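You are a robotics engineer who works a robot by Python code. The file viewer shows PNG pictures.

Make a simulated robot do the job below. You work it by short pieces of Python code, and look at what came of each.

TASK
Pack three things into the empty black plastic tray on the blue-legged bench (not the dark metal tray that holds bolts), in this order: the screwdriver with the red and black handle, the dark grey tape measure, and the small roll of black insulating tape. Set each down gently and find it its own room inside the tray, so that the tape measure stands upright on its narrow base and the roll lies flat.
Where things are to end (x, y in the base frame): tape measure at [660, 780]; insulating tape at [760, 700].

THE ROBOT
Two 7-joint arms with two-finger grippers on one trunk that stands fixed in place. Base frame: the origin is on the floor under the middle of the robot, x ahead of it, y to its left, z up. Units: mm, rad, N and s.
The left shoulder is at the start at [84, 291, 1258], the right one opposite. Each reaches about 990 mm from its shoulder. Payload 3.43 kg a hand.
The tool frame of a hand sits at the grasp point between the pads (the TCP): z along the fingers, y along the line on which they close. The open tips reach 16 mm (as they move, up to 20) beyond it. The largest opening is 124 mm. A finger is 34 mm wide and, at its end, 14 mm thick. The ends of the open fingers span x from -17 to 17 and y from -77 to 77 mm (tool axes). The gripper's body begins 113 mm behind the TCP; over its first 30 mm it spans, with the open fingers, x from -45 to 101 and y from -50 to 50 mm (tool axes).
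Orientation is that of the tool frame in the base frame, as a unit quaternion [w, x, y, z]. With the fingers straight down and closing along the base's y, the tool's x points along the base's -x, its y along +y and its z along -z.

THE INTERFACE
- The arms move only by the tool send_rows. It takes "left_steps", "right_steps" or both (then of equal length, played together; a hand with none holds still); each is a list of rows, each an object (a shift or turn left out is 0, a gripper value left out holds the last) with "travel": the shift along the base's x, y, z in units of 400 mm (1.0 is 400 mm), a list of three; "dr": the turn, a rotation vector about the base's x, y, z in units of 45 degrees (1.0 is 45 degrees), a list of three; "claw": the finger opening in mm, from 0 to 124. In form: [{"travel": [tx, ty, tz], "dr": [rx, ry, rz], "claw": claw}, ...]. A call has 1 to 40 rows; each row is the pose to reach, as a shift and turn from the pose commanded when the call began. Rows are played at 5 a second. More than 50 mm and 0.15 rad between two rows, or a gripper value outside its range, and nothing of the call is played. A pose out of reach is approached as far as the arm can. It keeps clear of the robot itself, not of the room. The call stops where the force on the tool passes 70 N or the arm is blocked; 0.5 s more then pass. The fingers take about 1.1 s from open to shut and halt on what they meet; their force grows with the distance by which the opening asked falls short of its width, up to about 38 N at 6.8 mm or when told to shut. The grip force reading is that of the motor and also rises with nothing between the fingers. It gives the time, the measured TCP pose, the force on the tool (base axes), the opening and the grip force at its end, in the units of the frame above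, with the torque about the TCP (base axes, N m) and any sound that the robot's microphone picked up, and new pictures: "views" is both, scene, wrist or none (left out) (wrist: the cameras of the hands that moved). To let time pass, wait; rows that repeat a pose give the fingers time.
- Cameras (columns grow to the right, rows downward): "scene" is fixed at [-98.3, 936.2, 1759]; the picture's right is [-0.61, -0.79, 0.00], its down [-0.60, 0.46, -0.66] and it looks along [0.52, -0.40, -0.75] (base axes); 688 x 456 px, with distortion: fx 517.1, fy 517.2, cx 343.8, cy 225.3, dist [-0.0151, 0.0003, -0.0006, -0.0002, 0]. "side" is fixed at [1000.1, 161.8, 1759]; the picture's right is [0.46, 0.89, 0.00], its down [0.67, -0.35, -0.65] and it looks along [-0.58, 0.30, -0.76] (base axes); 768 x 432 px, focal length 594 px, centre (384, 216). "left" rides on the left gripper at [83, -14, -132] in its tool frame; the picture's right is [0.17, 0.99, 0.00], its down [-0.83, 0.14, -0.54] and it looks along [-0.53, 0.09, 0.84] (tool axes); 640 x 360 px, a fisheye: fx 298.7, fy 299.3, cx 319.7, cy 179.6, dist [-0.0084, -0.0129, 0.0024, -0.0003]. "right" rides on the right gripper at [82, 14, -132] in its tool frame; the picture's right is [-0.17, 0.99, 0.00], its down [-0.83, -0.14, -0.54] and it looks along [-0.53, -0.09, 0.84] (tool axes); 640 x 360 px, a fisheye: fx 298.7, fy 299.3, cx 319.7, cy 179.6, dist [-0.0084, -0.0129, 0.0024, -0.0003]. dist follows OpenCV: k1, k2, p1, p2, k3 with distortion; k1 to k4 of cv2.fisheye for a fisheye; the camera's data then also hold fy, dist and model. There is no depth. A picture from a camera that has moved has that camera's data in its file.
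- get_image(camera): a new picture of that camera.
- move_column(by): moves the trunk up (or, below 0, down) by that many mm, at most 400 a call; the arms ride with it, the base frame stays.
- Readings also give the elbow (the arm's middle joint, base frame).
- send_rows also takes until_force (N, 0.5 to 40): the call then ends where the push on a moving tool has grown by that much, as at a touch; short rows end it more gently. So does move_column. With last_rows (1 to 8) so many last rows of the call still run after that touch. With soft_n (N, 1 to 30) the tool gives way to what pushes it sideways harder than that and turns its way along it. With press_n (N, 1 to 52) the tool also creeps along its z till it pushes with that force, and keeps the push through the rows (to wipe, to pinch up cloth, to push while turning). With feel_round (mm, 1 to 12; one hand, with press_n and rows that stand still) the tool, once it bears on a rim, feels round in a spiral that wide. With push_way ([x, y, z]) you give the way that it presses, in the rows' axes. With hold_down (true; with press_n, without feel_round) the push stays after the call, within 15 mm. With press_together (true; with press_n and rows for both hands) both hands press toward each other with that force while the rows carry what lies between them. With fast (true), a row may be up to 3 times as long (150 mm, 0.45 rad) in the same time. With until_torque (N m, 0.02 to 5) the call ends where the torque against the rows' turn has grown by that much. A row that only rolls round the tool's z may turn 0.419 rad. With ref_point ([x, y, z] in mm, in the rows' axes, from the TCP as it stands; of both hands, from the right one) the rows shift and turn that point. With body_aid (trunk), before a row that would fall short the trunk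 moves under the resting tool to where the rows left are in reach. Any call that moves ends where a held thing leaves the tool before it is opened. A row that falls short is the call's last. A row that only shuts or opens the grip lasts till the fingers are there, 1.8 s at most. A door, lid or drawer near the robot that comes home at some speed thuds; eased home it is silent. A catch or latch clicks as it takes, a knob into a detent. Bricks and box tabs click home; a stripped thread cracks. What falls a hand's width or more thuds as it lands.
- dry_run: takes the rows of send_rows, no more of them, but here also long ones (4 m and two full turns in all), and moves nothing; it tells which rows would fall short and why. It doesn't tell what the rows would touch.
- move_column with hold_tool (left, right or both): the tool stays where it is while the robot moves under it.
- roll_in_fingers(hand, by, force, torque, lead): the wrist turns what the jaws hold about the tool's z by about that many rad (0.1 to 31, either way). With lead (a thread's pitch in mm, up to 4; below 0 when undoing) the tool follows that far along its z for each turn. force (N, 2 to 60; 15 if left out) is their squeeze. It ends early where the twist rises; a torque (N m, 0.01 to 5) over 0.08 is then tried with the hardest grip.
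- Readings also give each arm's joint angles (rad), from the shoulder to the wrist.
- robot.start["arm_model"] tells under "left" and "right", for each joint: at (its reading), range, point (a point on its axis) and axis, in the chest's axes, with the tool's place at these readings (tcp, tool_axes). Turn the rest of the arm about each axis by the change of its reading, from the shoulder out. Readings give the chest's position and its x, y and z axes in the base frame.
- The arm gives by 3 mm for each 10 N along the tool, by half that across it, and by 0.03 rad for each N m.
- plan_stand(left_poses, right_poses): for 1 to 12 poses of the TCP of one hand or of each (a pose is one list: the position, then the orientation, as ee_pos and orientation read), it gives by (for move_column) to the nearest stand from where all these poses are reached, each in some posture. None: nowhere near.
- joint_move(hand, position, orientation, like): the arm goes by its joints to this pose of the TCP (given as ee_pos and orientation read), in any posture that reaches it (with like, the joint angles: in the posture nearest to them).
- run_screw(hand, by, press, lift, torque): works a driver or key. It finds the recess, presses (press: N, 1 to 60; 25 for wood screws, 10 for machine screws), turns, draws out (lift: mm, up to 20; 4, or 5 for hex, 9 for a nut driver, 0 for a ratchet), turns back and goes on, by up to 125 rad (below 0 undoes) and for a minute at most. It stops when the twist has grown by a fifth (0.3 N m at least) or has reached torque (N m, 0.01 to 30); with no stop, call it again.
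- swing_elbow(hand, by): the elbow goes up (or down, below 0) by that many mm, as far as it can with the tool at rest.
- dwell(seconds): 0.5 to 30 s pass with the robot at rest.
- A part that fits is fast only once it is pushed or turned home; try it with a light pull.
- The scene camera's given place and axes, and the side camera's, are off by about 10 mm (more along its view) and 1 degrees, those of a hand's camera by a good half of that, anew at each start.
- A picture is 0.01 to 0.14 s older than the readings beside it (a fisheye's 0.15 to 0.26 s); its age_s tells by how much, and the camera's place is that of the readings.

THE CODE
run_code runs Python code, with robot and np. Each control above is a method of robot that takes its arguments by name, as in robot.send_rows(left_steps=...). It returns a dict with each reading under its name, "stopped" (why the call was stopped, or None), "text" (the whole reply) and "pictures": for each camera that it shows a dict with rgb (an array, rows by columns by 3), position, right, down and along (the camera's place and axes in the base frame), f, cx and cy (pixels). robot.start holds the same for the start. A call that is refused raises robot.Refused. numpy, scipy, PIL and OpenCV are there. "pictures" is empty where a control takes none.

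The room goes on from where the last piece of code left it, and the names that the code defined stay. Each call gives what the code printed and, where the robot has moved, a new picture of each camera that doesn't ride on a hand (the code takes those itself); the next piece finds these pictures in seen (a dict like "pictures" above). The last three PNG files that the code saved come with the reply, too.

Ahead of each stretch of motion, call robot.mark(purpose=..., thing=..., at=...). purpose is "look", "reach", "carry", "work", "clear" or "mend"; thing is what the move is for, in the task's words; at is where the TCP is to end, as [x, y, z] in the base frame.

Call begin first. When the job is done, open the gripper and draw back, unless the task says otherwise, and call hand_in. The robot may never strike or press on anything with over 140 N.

Request:
begin()

```text
The code runs in /workdir/runs/start0.
time: 0.0
left_ee_pos: [491.4, 514.0, 1137.6]
left_orientation: [0.0, -0.001, 1.0, -0.001]
left_contact_force: [0.0, -0.5, 0.5]
left_torque: [0.0, 0.0, -0.02]
left_opening: 124.0
left_gripper_force: 0.0
left_joint angles: [0.106, 2.248, 0.478, 1.808, -1.372, 0.581, 2.171]
left_elbow: [212.2, 583.3, 1478.9]
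right_ee_pos: [431.4, 39.8, 1209.5]
right_orientation: [0.003, 0.002, 1.0, 0.001]
right_contact_force: [0.3, 0.1, -0.1]
right_torque: [0.0, -0.02, -0.02]
right_opening: 123.8
right_gripper_force: 0.1
right_joint angles: [2.831, -0.038, -1.593, 1.627, -1.459, 0.728, -3.011]
right_elbow: [370.0, -242.3, 1516.7]
trunk travel left (down, up): [-415.0, 176.0]
chest position: [66.9, 0.3, 1268.4]
chest axes: [[0.8662, 0.0003, -0.4997], [-0.0004, 1.0, 0.0], [0.4997, 0.0002, 0.8662]]
at 0 s; pictures: scene, side
```

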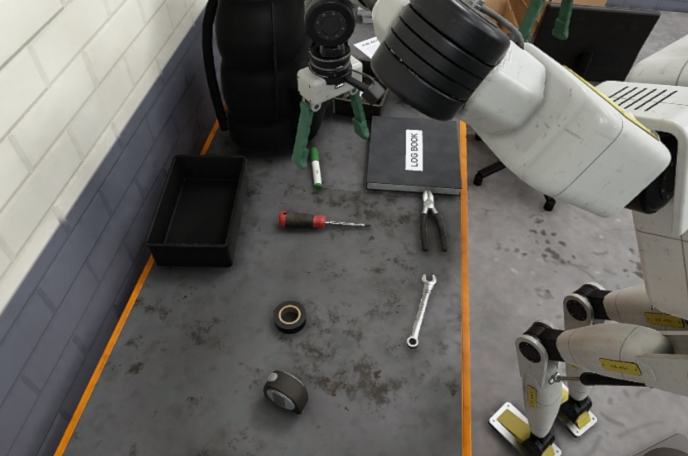

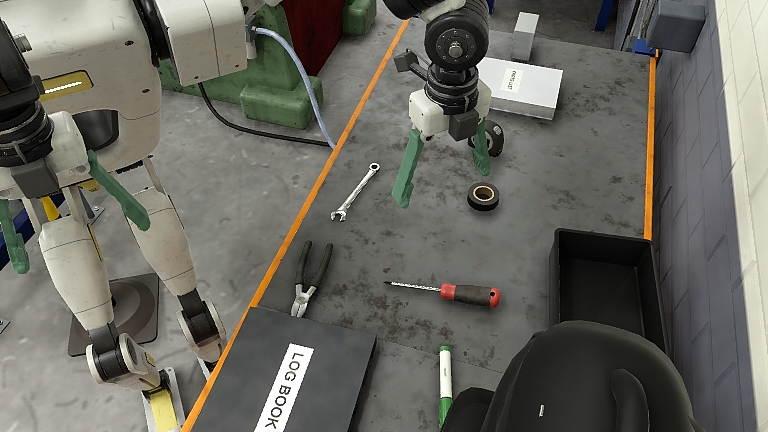

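```python
import cv2
from PIL import Image
print(robot.start.keys())
for k,v in robot.start['pictures'].items():
    print(k,{a:(b if a!='rgb' else b.shape) for a,b in v.items()})
print(robot.start['arm_model'])
pics={}
for c in ['scene','side','left','right']:
    r=robot.get_image(camera=c)
    pics[c]=r['pictures'][c]
    print(c,{a:(b if a!='rgb' else b.shape) for a,b in pics[c].items()})
def save(p,name,scale=2,crop=None):
    im=p['rgb'] if isinstance(p,dict) else p
    if crop: im=im[crop[1]:crop[3],crop[0]:crop[2]]
    im=cv2.resize(np.ascontiguousarray(im),None,fx=scale,fy=scale,interpolation=cv2.INTER_CUBIC)
    Image.fromarray(im).save(name)
save(pics['scene'],'scene.png');save(pics['side'],'side.png');save(pics['left'],'left.png')
```

```text
dict_keys(['stopped', 'text', 'time', 'left_ee_pos', 'left_orientation', 'left_contact_force', 'left_torque', 'left_opening', 'left_gripper_force', 'left_joint angles', 'left_elbow', 'right_ee_pos', 'right_orientation', 'right_contact_force', 'right_torque', 'right_opening', 'right_gripper_force', 'right_joint angles', 'right_elbow', 'trunk travel left (down, up)', 'chest position', 'chest axes', 'pictures', 'arm_model'])
scene {'position': array([ -98.3,  936.2, 1759. ]), 'right': array([-0.6091, -0.7931,  0.    ]), 'down': array([-0.5974,  0.4588, -0.6577]), 'along': array([ 0.5217, -0.4006, -0.7532]), 'f': 517.1, 'cx': 343.8, 'cy': 225.3, 'fy': 517.2, 'dist': array([-0.0151,  0.0003, -0.0006, -0.0002,  0.    ]), 'model': 'radial', 'age_s': 0.026, 'rgb': (456, 688, 3)}
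right {'position': array([ 347.1,   52.6, 1340.6]), 'right': array([0.1695, 0.9855, 0.0037]), 'down': array([ 0.8281, -0.1445,  0.5416]), 'along': array([ 0.5343, -0.0887, -0.8406]), 'f': 298.7, 'cx': 319.7, 'cy': 179.6, 'fy': 299.3, 'dist': array([-0.0084, -0.0129,  0.0024, -0.0003]), 'model': 'fisheye', 'age_s': 0.192, 'rgb': (360, 640, 3)}
left {'position': array([ 407.6,  498.4, 1270.9]), 'right': array([-1.674e-01,  9.859e-01, -9.000e-04]), 'down': array([0.8303, 0.1415, 0.539 ]), 'along': array([ 0.5316,  0.0894, -0.8423]), 'f': 298.7, 'cx': 319.7, 'cy': 179.6, 'fy': 299.3, 'dist': array([-0.0084, -0.0129,  0.0024, -0.0003]), 'model': 'fisheye', 'age_s': 0.184, 'rgb': (360, 640, 3)}
side {'position': array([1000.1,  161.8, 1759. ]), 'right': array([0.4623, 0.8867, 0.    ]), 'down': array([ 0.6713, -0.35  , -0.6533]), 'along': array([-0.5793,  0.302 , -0.7571]), 'f': 593.5, 'cx': 384.0, 'cy': 216.0, 'age_s': 0.053, 'rgb': (432, 768, 3)}
{'left': {'at': [0.10681, 2.24729, 0.47874, 1.80886, -1.37253, 0.58137, 2.17136], 'range': [[-1.15192, 2.96706], [-0.40143, 2.56563], [-2.56563, 2.56563], [0.03491, 2.51327], [-1.46608, 1.46608], [-2.00713, 2.00713], [-3.00197, 3.00197]], 'point': [[20.0, 216.0, 0.0], [20.0, 291.0, 0.0], [12.3, 381.0, 71.9], [21.4, 581.8, 254.0], [255.7, 476.3, 357.2], [310.7, 512.7, 311.5], [338.2, 512.7, 263.9]], 'axis': [[0.0, -1.0, 0.0], [0.9943, 0.0, 0.1065], [0.0667, -0.7798, -0.6225], [0.5317, 0.5557, -0.6391], [-0.1343, -0.6898, -0.7114], [-0.715, 0.5645, -0.4124], [-0.4996, 0.0, 0.8662]], 'slides': [False, False, False, False, False, False, False], 'tcp': [433.1, 512.7, 99.3], 'tool_axes': [[-0.8662, -0.0007, -0.4996], [-0.0006, 1.0, -0.0003], [0.4996, 0.0, -0.8662]]}, 'right': {'at': [2.8304, -0.03822, -1.59418, 1.62682, -1.45997, 0.72798,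 -3.00999], 'range': [[-1.15192, 2.96706], [-0.40143, 2.56563], [-2.56563, 2.56563], [0.03491, 2.51327], [-1.46608, 1.46608], [-2.00713, 2.00713], [-3.00197, 3.00197]], 'point': [[20.0, -216.1, 0.0], [20.0, -291.0, 0.0], [55.3, -286.6, 109.8], [138.1, -244.2, 364.7], [146.1, 32.5, 368.5], [222.0, 39.5, 343.3], [249.6, 39.6, 295.7]], 'axis': [[0.0, -1.0, 0.0], [0.952, 0.0, -0.3061], [0.3059, 0.0383, 0.9513], [-0.952, 0.0234, 0.3052], [0.306, 0.0941, 0.9474], [-0.1118, 0.9918, -0.0624], [0.5022, 0.0022, -0.8647]], 'slides': [False, False, False, False, False, False, False], 'tcp': [345.0, 40.0, 131.4], 'tool_axes': [[-0.8647, 0.0033, -0.5022], [0.0017, 1.0, 0.0036], [0.5022, 0.0022, -0.8647]]}}
scene {'position': array([ -98.3,  936.2, 1759. ]), 'right': array([-0.6091, -0.7931,  0.    ]), 'down': array([-0.5974,  0.4588, -0.6577]), 'along': array([ 0.5217, -0.4006, -0.7532]), 'f': 517.1, 'cx': 343.8, 'cy': 225.3, 'fy': 517.2, 'dist': array([-0.0151,  0.0003, -0.0006, -0.0002,  0.    ]), 'model': 'radial', 'age_s': 0.026, 'rgb': (456, 688, 3)}
side {'position': array([1000.1,  161.8, 1759. ]), 'right': array([0.4623, 0.8867, 0.    ]), 'down': array([ 0.6713, -0.35  , -0.6533]), 'along': array([-0.5793,  0.302 , -0.7571]), 'f': 593.5, 'cx': 384.0, 'cy': 216.0, 'age_s': 0.053, 'rgb': (432, 768, 3)}
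left {'position': array([ 407.6,  498.4, 1270.9]), 'right': array([-1.674e-01,  9.859e-01, -9.000e-04]), 'down': array([0.8303, 0.1415, 0.539 ]), 'along': array([ 0.5316,  0.0894, -0.8423]), 'f': 298.7, 'cx': 319.7, 'cy': 179.6, 'fy': 299.3, 'dist': array([-0.0084, -0.0129,  0.0024, -0.0003]), 'model': 'fisheye', 'age_s': 0.184, 'rgb': (360, 640, 3)}
right {'position': array([ 347.1,   52.6, 1340.6]), 'right': array([0.1695, 0.9855, 0.0037]), 'down': array([ 0.8281, -0.1445,  0.5416]), 'along': array([ 0.5343, -0.0887, -0.8406]), 'f': 298.7, 'cx': 319.7, 'cy': 179.6, 'fy': 299.3, 'dist': array([-0.0084, -0.0129,  0.0024, -0.0003]), 'model': 'fisheye', 'age_s': 0.192, 'rgb': (360, 640, 3)}
at 0 s; pictures: scene.png, side.png, left.png
```

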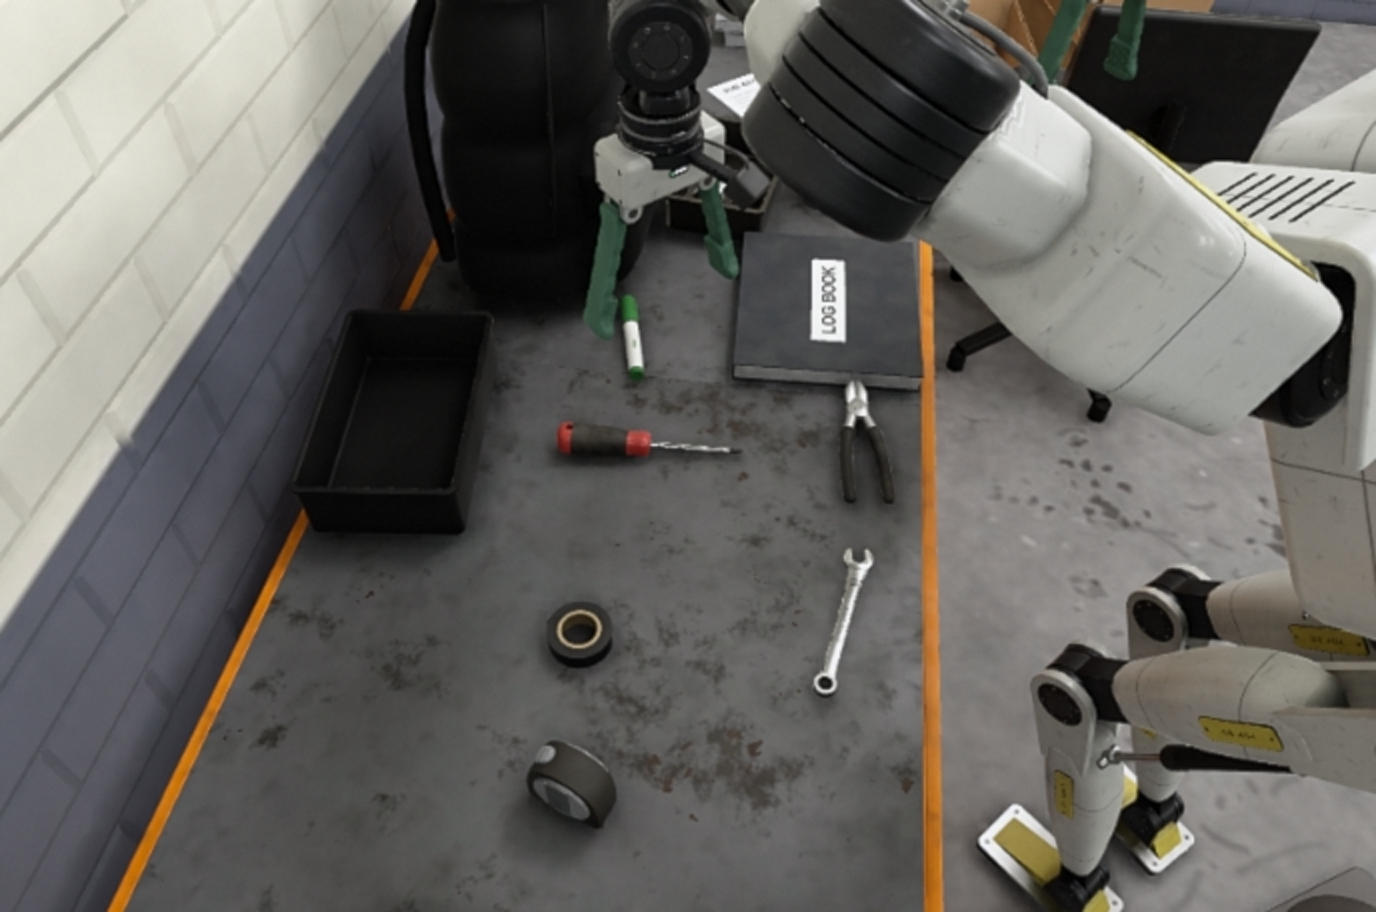

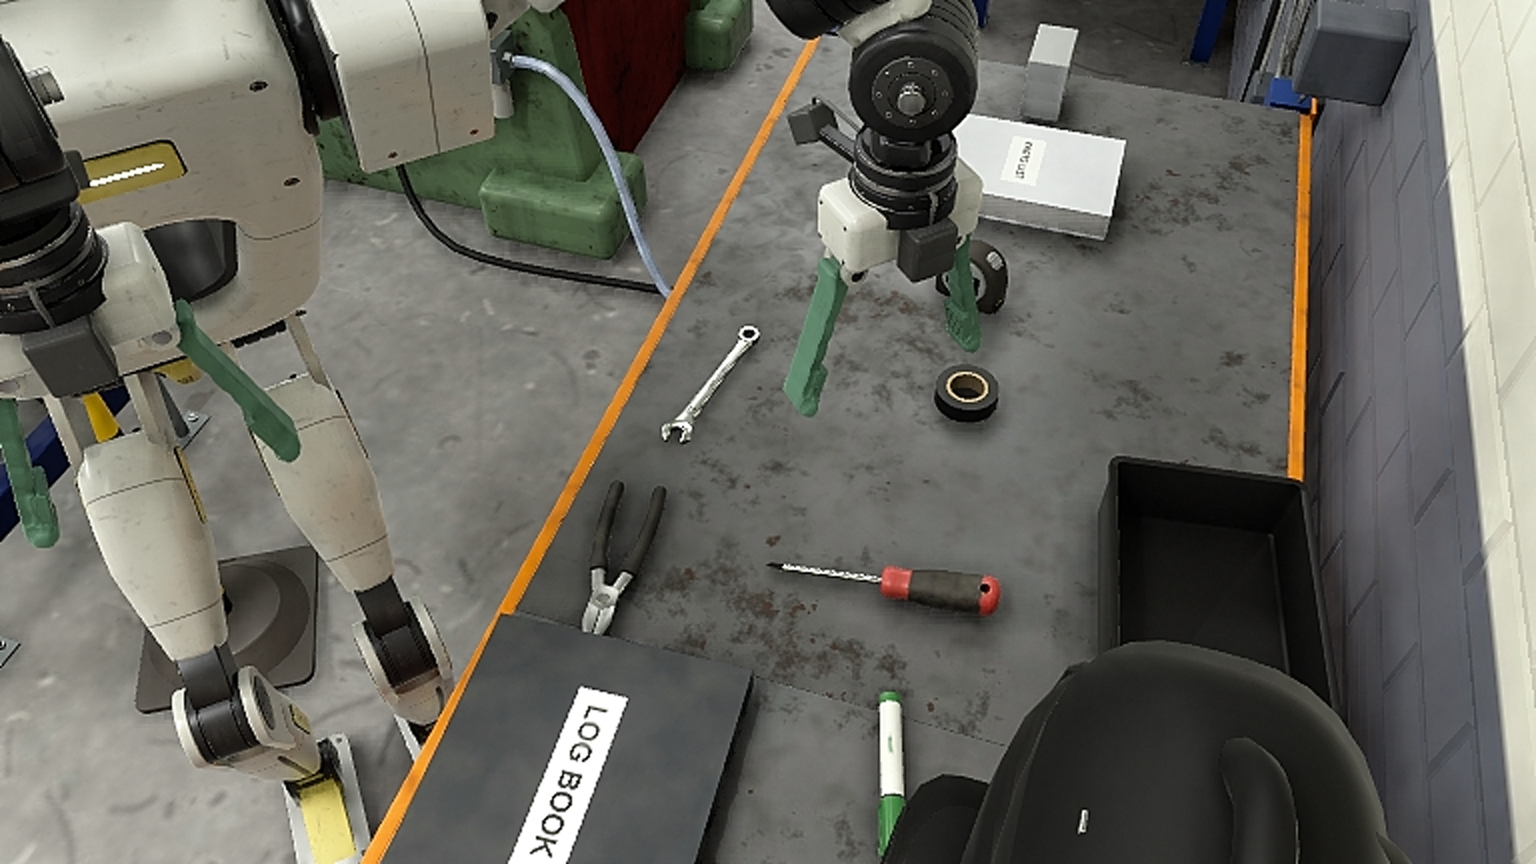

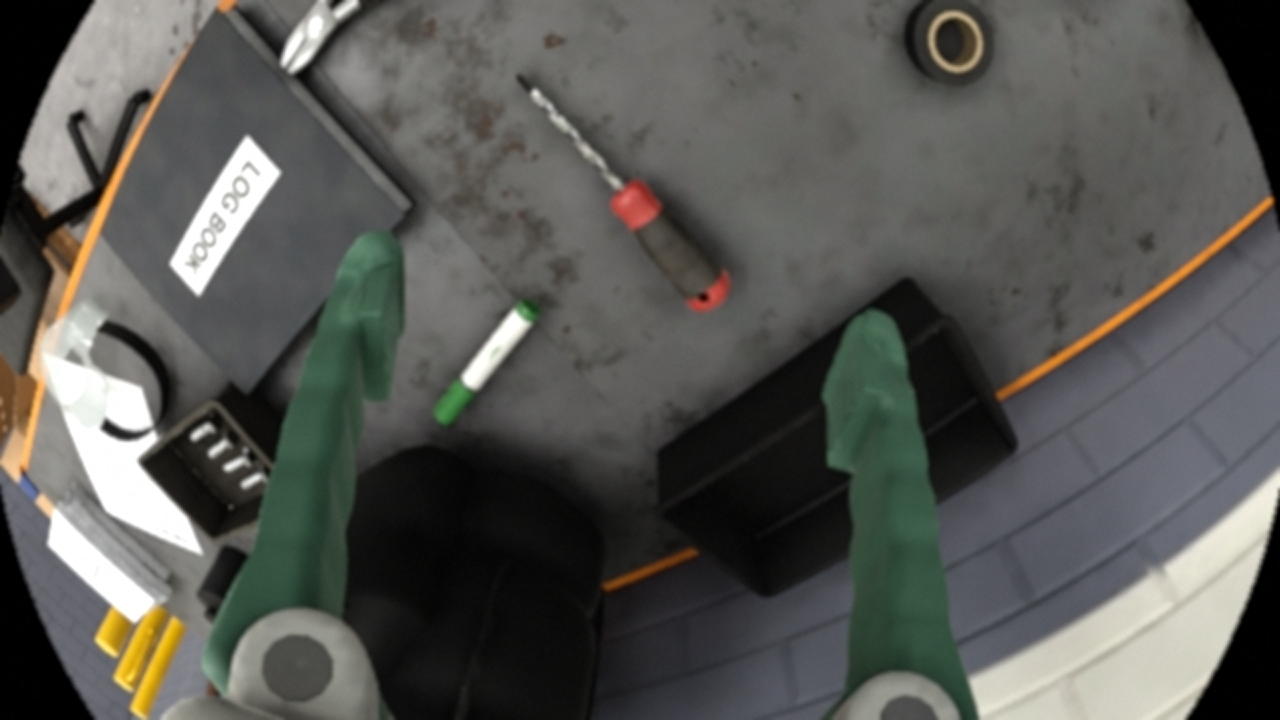

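```python
from scipy.spatial.transform import Rotation as Rot
from scipy.optimize import least_squares
def camR(p): return np.array([p['right'],p['down'],p['along']],float)
def K(p): return np.array([[p['f'],0,p['cx']],[0,p.get('fy',p['f']),p['cy']],[0,0,1.]])
def rayc(p,uv):
    a=np.array([[uv]],float)
    if p.get('model')=='fisheye':
        x=(uv[0]-p['cx'])/p['f'];y=(uv[1]-p['cy'])/p['fy'];td=np.hypot(x,y);t=td;k=p['dist']
        for i in range(30): t=td/(1+k[0]*t**2+k[1]*t**4+k[2]*t**6+k[3]*t**8)
        return np.array([x/td*np.sin(t),y/td*np.sin(t),np.cos(t)])
    n=cv2.undistortPoints(a,K(p),np.array(p.get('dist',np.zeros(5)),float))[0,0]
    d=np.array([n[0],n[1],1]);return d/np.linalg.norm(d)
def ray(p,uv):
    d=camR(p).T@rayc(p,uv);return d/np.linalg.norm(d)
def proj(p,X):
    X=np.atleast_2d(np.array(X,float));c=(X-p['position'])@camR(p).T
    if p.get('model')=='fisheye':
        r=np.hypot(c[:,0],c[:,1]);t=np.arctan2(r,c[:,2]);k=p['dist'];td=t*(1+k[0]*t**2+k[1]*t**4+k[2]*t**6+k[3]*t**8)
        return np.c_[p['cx']+p['f']*td*c[:,0]/r,p['cy']+p['fy']*td*c[:,1]/r].squeeze()
    return cv2.projectPoints(c,np.zeros(3),np.zeros(3),K(p),np.array(p.get('dist',np.zeros(5)),float))[0].squeeze()
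def onz(p,uv,z):
    d=ray(p,uv);return p['position']+d*(z-p['position'][2])/d[2]
def tri(obs):
    A=np.zeros((3,3));b=np.zeros(3)
    for p,uv in obs:
        d=ray(p,uv);M=np.eye(3)-np.outer(d,d);A+=M;b+=M@p['position']
    X=np.linalg.solve(A,b)
    return X.round(1),[np.round(proj(p,X)-uv,1) for p,uv in obs]
def zoom(p,name,crop,scale=6,gamma=1.0,grid=10):
    im=(p['rgb'] if isinstance(p,dict) else p)[crop[1]:crop[3],crop[0]:crop[2]]
    im=(255*(im/255.)**gamma).astype(np.uint8)
    im=cv2.resize(np.ascontiguousarray(im),None,fx=scale,fy=scale,interpolation=cv2.INTER_CUBIC)
    for x in range(-(-crop[0]//grid)*grid,crop[2],grid):
        X=int((x-crop[0]+.5)*scale);cv2.line(im,(X,0),(X,8),(255,255,0),1)
        if x%(2*grid)==0: cv2.putText(im,str(x),(X-12,20),0,.4,(255,255,0),1)
        for y in range(-(-crop[1]//grid)*grid,crop[3],grid):
            Y=int((y-crop[1]+.5)*scale);im[Y,X]=(0,255,255)
    for y in range(-(-crop[1]//grid)*grid,crop[3],grid):
        Y=int((y-crop[1]+.5)*scale);cv2.line(im,(0,Y),(8,Y),(255,255,0),1)
        if y%(2*grid)==0: cv2.putText(im,str(y),(10,Y+4),0,.4,(255,255,0),1)
    Image.fromarray(im).save(name)
zoom(pics['scene'],'a.png',(130,140,390,290),5,0.6)
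zoom(pics['side'],'b.png',(370,170,690,380),4,0.6)
zoom(pics['scene'],'c.png',(240,290,340,430),7,0.7)
```

```text
at 0 s; pictures: a.png, b.png, c.png
```

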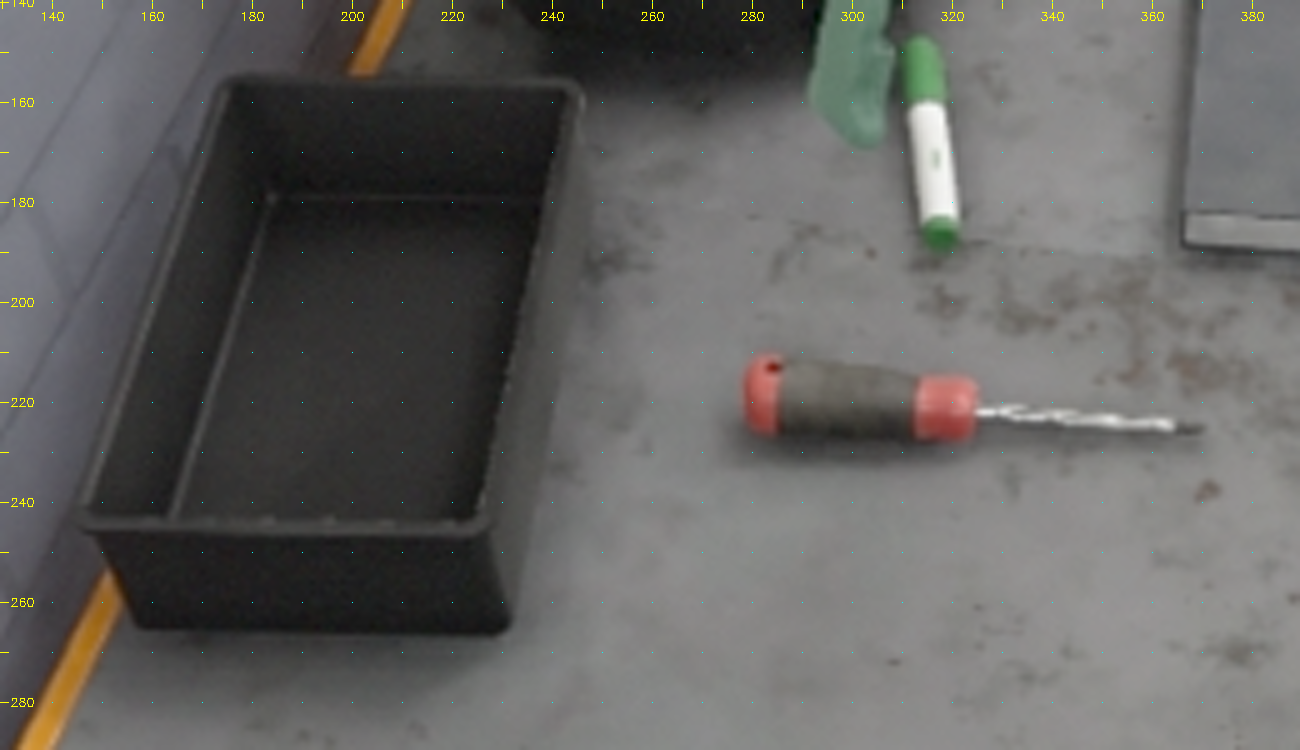

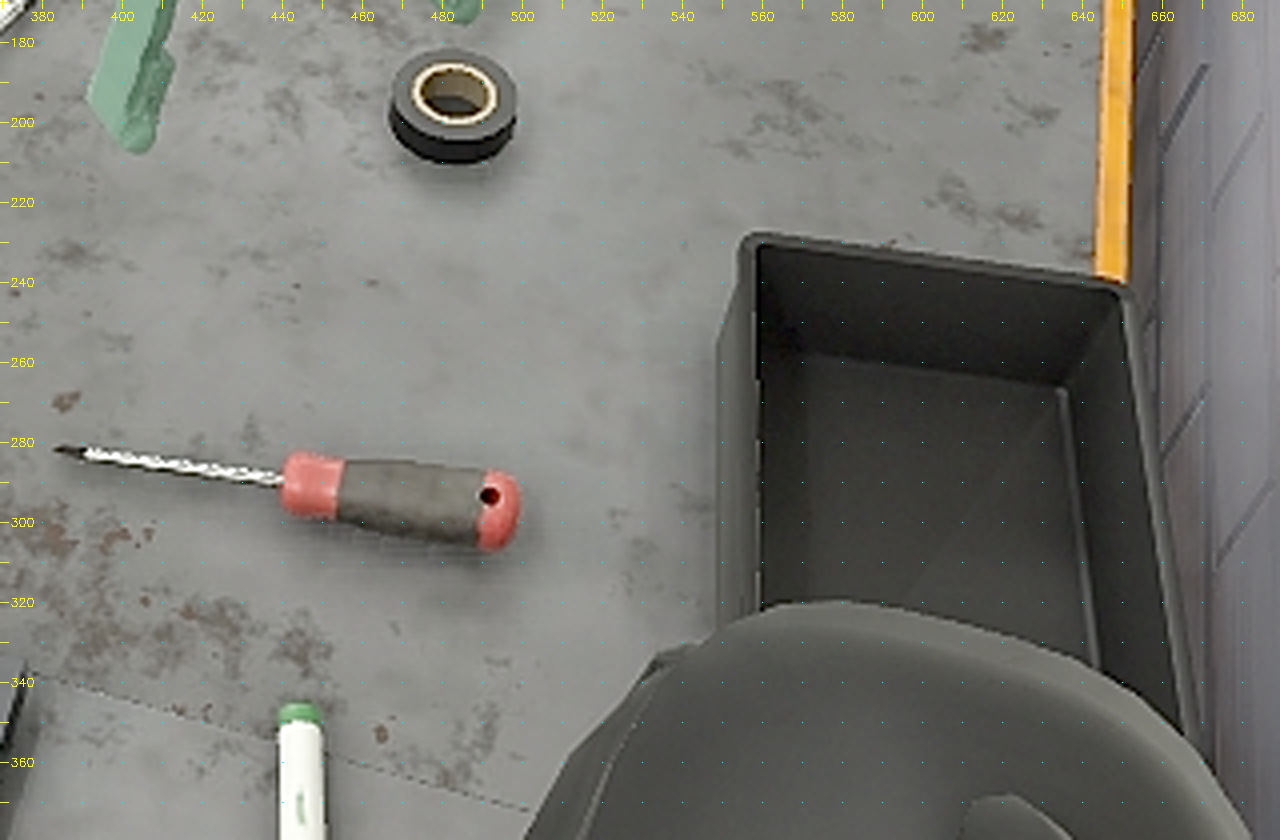

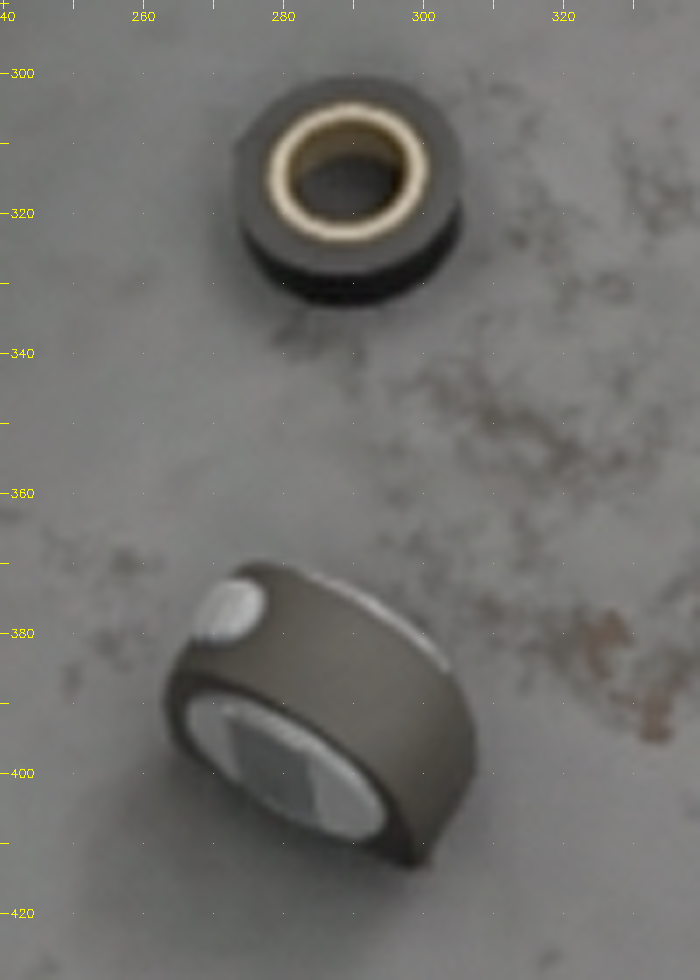

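```python
zoom(pics['left'],'a.png',(180,0,520,230),4,0.7)
zoom(pics['left'],'b.png',(310,120,530,310),6,0.45)
zoom(pics['side'],'c.png',(320,100,520,230),7,0.7)
```

```text
at 0 s; pictures: a.png, b.png, c.png
```

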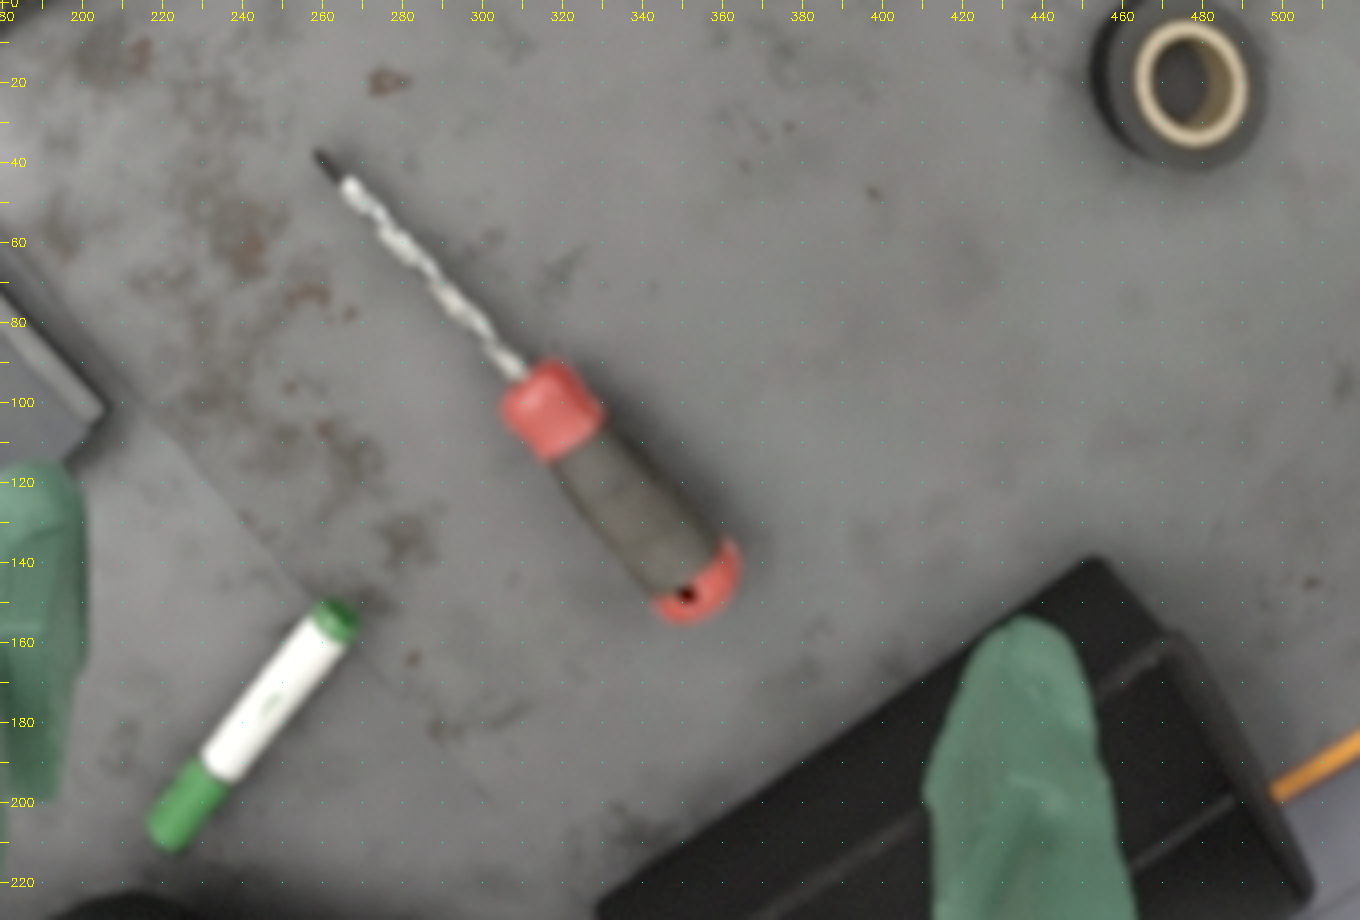

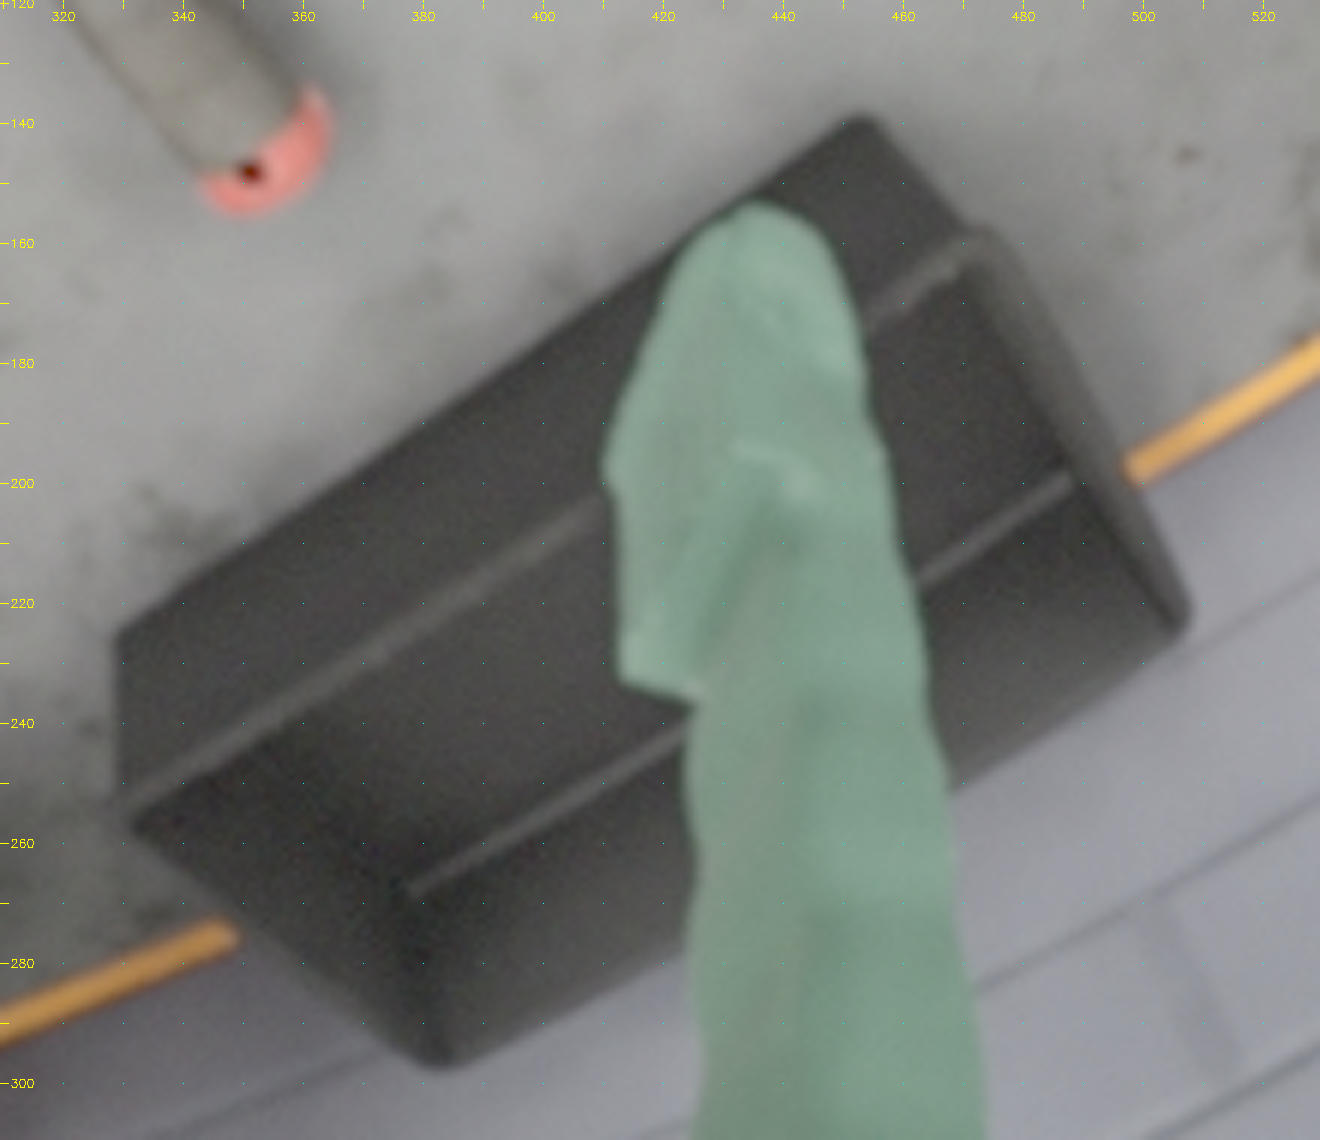

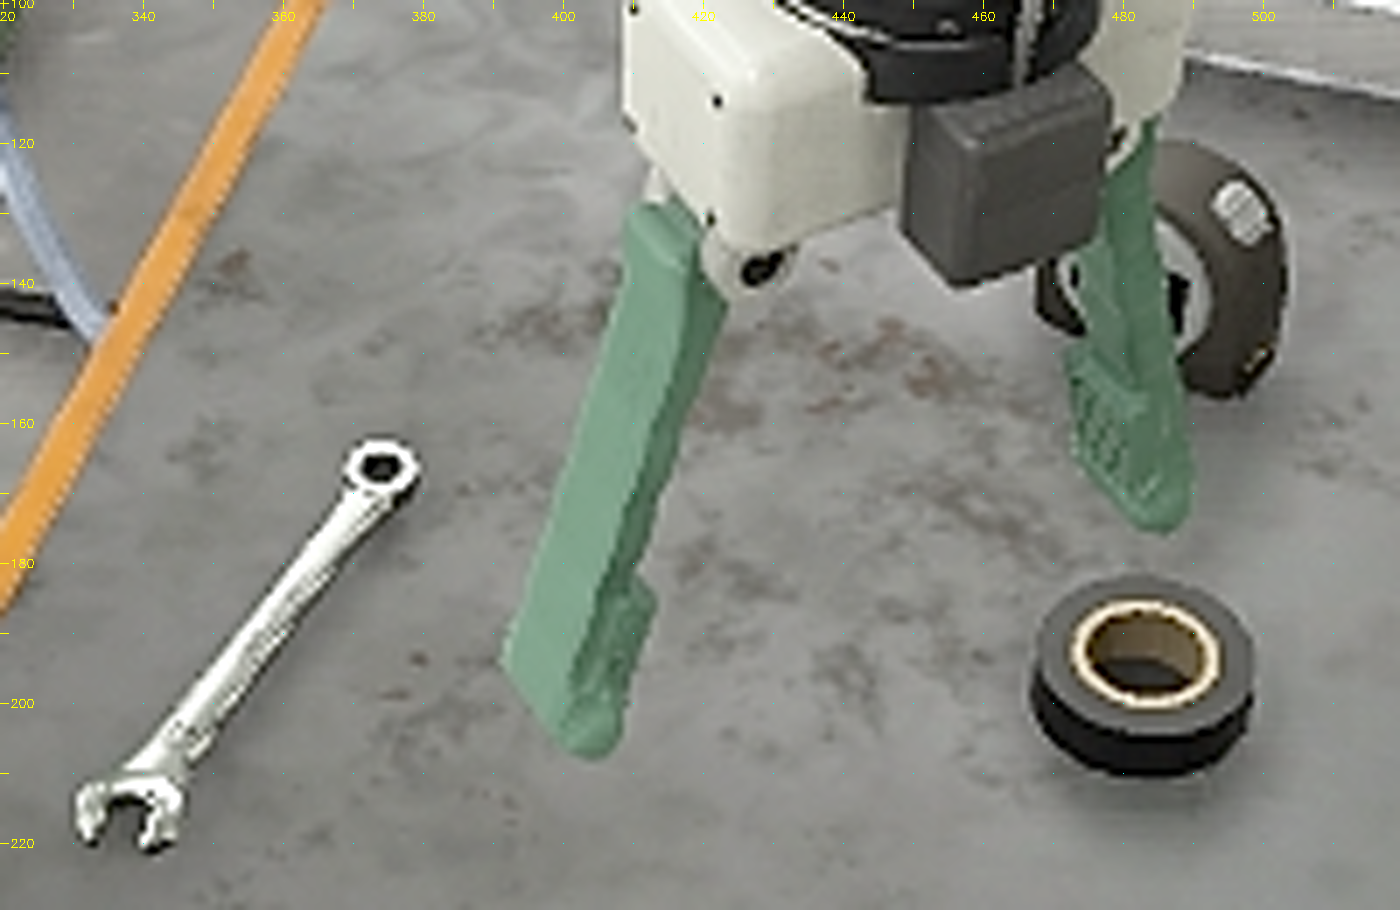

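```python
zoom(pics['right'],'a.png',(320,0,640,360),3,0.7)
zoom(pics['scene'],'b.png',(280,100,480,360),4,0.7)
zoom(pics['side'],'c.png',(230,220,480,432),5,0.7)
```

```text
at 0 s; pictures: a.png, b.png, c.png
```

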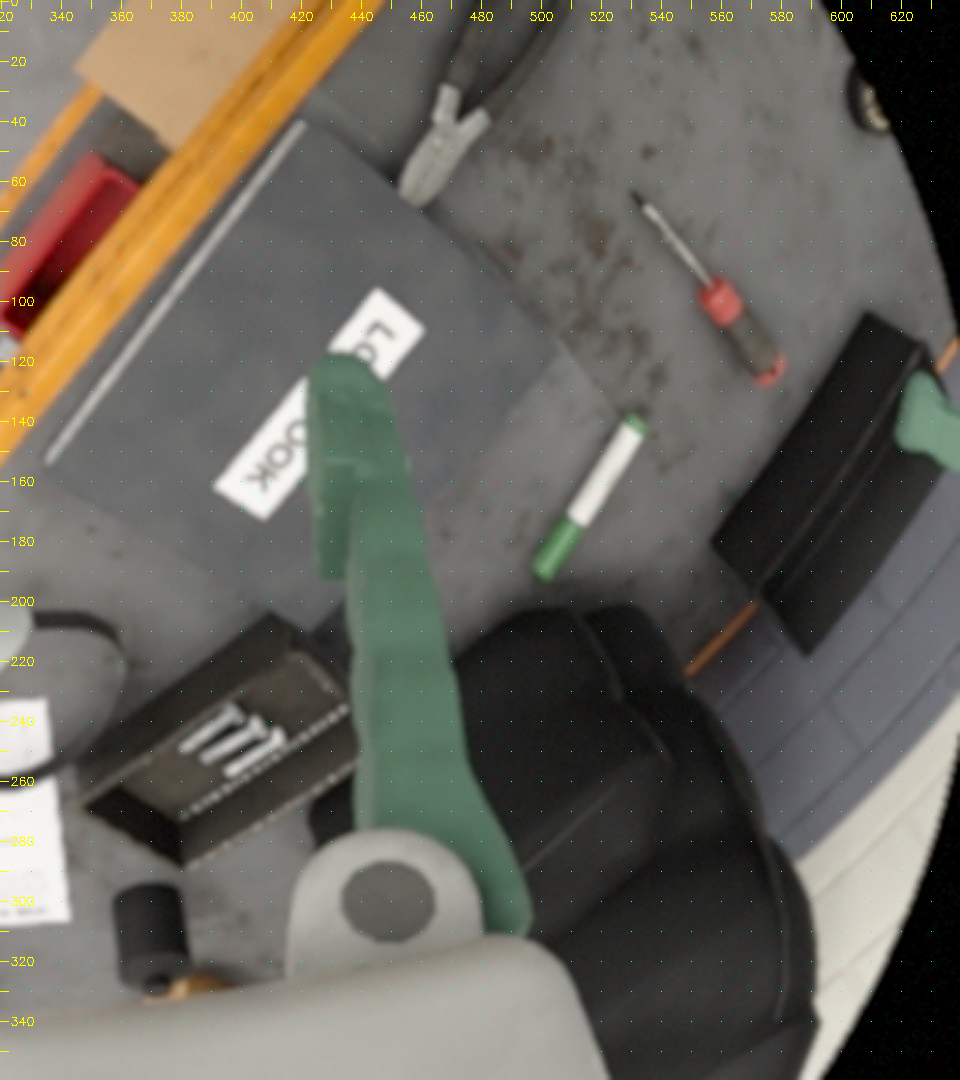

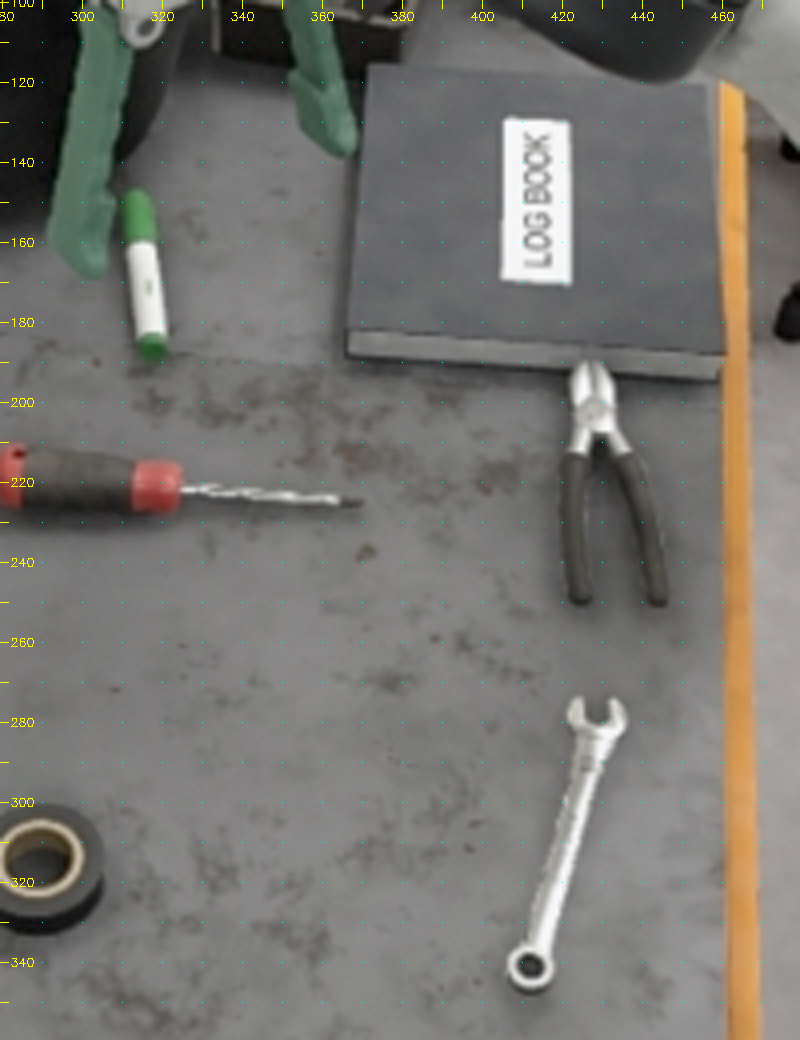

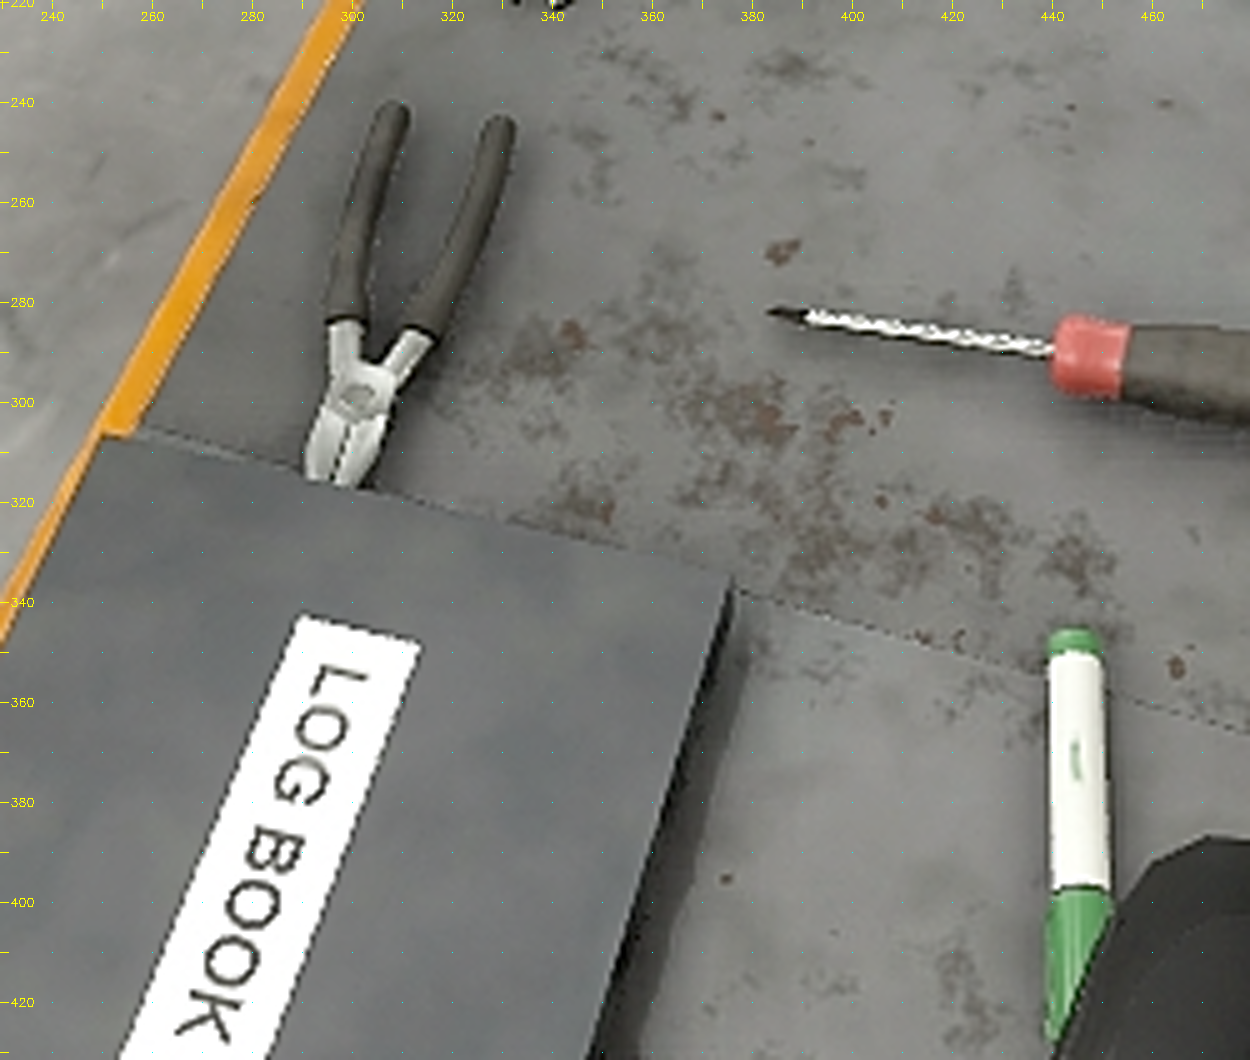

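```python
P0={'S':pics['scene'],'D':pics['side'],'L':pics['left'],'R':pics['right']}
views={k:(k,v) for k,v in P0.items()}  # view name -> (camera id, picture)
F={
'rust':dict(S=(371.0,237.4),D=(385.9,269.8),L=(276.3,20),R=(535.7,50.3)),
'rust2':dict(S=(303.7,190.1),D=(464.9,353),L=(282.8,164.3)),
'dash':dict(S=(308.3,271.9),D=(462.5,240.3),L=(397.8,47.8)),
'dot':dict(S=(388.2,259),D=(373.1,242.9)),
'dot2':dict(S=(397,311.8),D=(379.4,193.6)),
'tip':dict(S=(370.5,225.3),D=(382.8,281.8),L=(258.3,37),R=(530,63)),
'hole':dict(S=(284.3,212.9),D=(491.8,293.5),L=(351.2,148.2),R=(577,122.5)),
'junc':dict(S=(325,221.7),D=(440,289.5),L=(310.5,94),R=(556,94)),
'roll':dict(S=(289.2,314.1),D=(483.2,193),L=(477.2,20.3)),
'logo':dict(S=(316.6,171.2),D=(444.8,371.7),L=(247.3,175.3)),
'lab1':dict(S=(404.8,169.2),D=(313.7,348),L=(140.2,85.8),R=(461.2,109.6)),
'lab2':dict(S=(422,170.3),D=(289.4,342.3),L=(124.2,67.2),R=(445.5,95.3)),
'lab3':dict(S=(405.6,128.7),L=(99.2,148.2),R=(407.5,173)),
'lab4':dict(S=(421.8,129.8),L=(84.2,131.2),R=(390.5,161.3)),
'ring':dict(S=(412,341),D=(374,166.2)),
'button':dict(S=(272.5,376.5),D=(497,129.8)),
'trA':dict(S=(227,245.5),D=(556,228),L=(474,158)),
'trB':dict(S=(145,245),D=(652,241),L=(509,222)),
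'trC':dict(S=(246,156),L=(329,255),R=(573,198)),
'trD':dict(S=(174,154.5),L=(383,298),R=(588.5,218)),
}
table_pts={'rust','rust2','dash','dot','dot2'}
sig={'trA':1.5,'trB':1.5,'trC':1.5,'trD':1.5,'junc':1.5,'button':1.2}
known=[('S',(303,166),[491.4,514+69,1137.6-12]),('S',(365,136),[491.4,514-69,1137.6-12]),('D',(404,204.5),[491.4,514-69,1137.6-12]),('D',(485,173),[491.4,514+69,1137.6-12])]
def corr(p,c):
    q=dict(p);R=camR(p);U,_,Vt=np.linalg.svd(R);R=U@Vt
    q['position']=p['position']+R.T@c[:3]
    R2=Rot.from_rotvec(c[3:]).as_matrix()@R
    q['right'],q['down'],q['along']=R2
    return q
ids=['S','D','L','R']
def BA(verbose=True):
    names=list(F)
    X0=np.array([tri([(views[v][1],uv) for v,uv in F[n].items()])[0] for n in names])
    def res(x):
        C={k:x[6*i:6*i+6] for i,k in enumerate(ids)};zt=x[24];X=x[25:].reshape(-1,3)
        V={v:corr(p,C[c]) for v,(c,p) in views.items()}
        r=[]
        for k in ids:
            s=1 if k in 'SD' else .55
            r+=list(C[k]/(s*np.array([6,6,10,.011,.011,.011])))
        for n,Xi in zip(names,X):
            for v,uv in F[n].items(): r+=list((proj(V[v],Xi)-uv)/sig.get(n,.5))
            if n in table_pts: r.append((Xi[2]-zt)/.3)
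        for v,uv,Xk in known: r+=list((proj(V[v],Xk)-uv)/2.)
        return np.array(r)
    s=least_squares(res,np.r_[np.zeros(24),X0[0,2],X0.ravel()],x_scale='jac',loss='soft_l1',f_scale=2)
    x=s.x;C={k:x[6*i:6*i+6] for i,k in enumerate(ids)};X=dict(zip(names,x[25:].reshape(-1,3)))
    if verbose:
        cov=np.linalg.inv(s.jac.T@s.jac);sd=np.sqrt(np.diag(cov))
        print('cost',s.cost,'table',x[24],sd[24])
        for k in C: print(k,C[k][:3].round(1),np.degrees(C[k][3:]).round(2))
        V={v:corr(p,C[c]) for v,(c,p) in views.items()}
        for i,n in enumerate(names): print(n,X[n].round(1),sd[25+3*i:28+3*i].round(1),{v:np.round(proj(V[v],X[n])-uv,1).tolist() for v,uv in F[n].items()})
        for v,uv,Xk in known: print(v,(proj(V[v],Xk)-uv).round(1))
    return C,x[24],X
C,ZT,X=BA()
```

```text
cost 22.67411700712477 table 884.0617527884893 3.089698175491037
S [ 0.5 -2.1  6.9] [ 0.68 -0.15  0.61]
D [-10.6  -1.5   4.2] [-0.44 -0.02 -0.15]
L [ 4.8  2.6 -1.8] [ 0.12 -0.11  0.23]
R [  0.3   2.4 -15.8] [ 0.25 -0.28 -0.12]
rust [430.2 451.1 884.1] [2.2 2.3 3.1] {'S': [-0.0, 0.2], 'D': [0.1, -0.0], 'L': [-0.1, 0.2], 'R': [-0.1, -0.3]}
rust2 [637.3 486.6 884.1] [2.5 2.4 3.1] {'S': [-0.1, -0.3], 'D': [-0.2, 0.1], 'L': [0.3, -0.1]}
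dash [436.7 611.1 884. ] [2.3 2.6 3.1] {'S': [0.2, -0.1], 'D': [0.1, -0.0], 'L': [0.1, 0.0]}
dot [363.7 458.7 884.1] [2.4 2.4 3.1] {'S': [-0.1, -0.0], 'D': [-0.0, -0.0]}
dot2 [256.  527.8 884.1] [2.7 2.5 3.1] {'S': [-0.1, -0.0], 'D': [-0.1, -0.0]}
tip [454.5 432.3 889.7] [2.2 2.2 3.2] {'S': [0.3, -0.2], 'D': [0.2, -0.0], 'L': [0.1, 0.2], 'R': [-0.1, -0.2]}
hole [577.6 575.6 915.6] [2.3 2.5 3.1] {'S': [0.2, -0.0], 'D': [0.0, 0.1], 'L': [0.2, -0.4], 'R': [0.1, 0.7]}
junc [518.8 510.2 895.5] [2.6 2.7 4. ] {'S': [-0.1, 0.0], 'D': [-0.3, 0.2], 'L': [0.2, -0.4], 'R': [0.2, 0.7]}
roll [366.3 702.7 903.1] [2.4 2.9 3.2] {'S': [0.2, 0.1], 'D': [0.2, -0.1], 'L': [-0.1, 0.1]}
logo [656.3 435.5 900. ] [2.5 2.4 3.2] {'S': [-0.0, 0.1], 'D': [-0.1, -0.0], 'L': [0.0, 0.1]}
lab1 [528.8 269.1 910.1] [2.3 2.3 3.1] {'S': [0.0, -0.1], 'D': [-0.2, -0.0], 'L': [0.1, 0.3], 'R': [0.0, -0.3]}
lab2 [501.4 239.4 909.4] [2.3 2.4 3.2] {'S': [-0.1, 0.3], 'D': [0.3, 0.1], 'L': [-0.5, -0.2], 'R': [0.0, 0.1]}
lab3 [640.5 168.  910.2] [2.9 2.7 3.7] {'S': [-0.2, -0.0], 'L': [-0.1, -0.1], 'R': [-0.0, 0.0]}
lab4 [611.5 137.5 910. ] [2.9 2.8 3.7] {'S': [0.1, 0.2], 'L': [-0.0, -0.1], 'R': [0.1, 0.3]}
ring [188.6 550.3 893. ] [2.9 2.6 3.4] {'S': [0.1, -0.0], 'D': [0.1, 0.0]}
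button [260.8 801.3 946.7] [3.3 3.6 4.1] {'S': [0.0, 0.0], 'D': [0.1, 0.0]}
trA [538.1 731.  960.2] [2.8 3.4 3.8] {'S': [-0.2, -0.3], 'D': [0.0, 0.1], 'L': [0.0, -0.3]}
trB [636.3 859.8 958.3] [3.3 4.2 3.9] {'S': [-0.8, 0.1], 'D': [-0.6, -0.2], 'L': [-0.5, 0.2]}
trC [735.9 573.4 965. ] [4.9 3.3 5. ] {'S': [-0.5, 0.0], 'L': [-0.6, 0.9], 'R': [-0.1, -1.8]}
trD [843.1 698.6 959. ] [5.8 4.1 5.2] {'S': [0.4, 0.2], 'L': [0.4, -0.2], 'R': [-0.2, 0.8]}
S [-4.8 -1.2]
S [-5.7 -1.1]
D [-1.8 -1.6]
D [-2.9 -1.4]
at 0 s; pictures: none, as the robot has not moved
```

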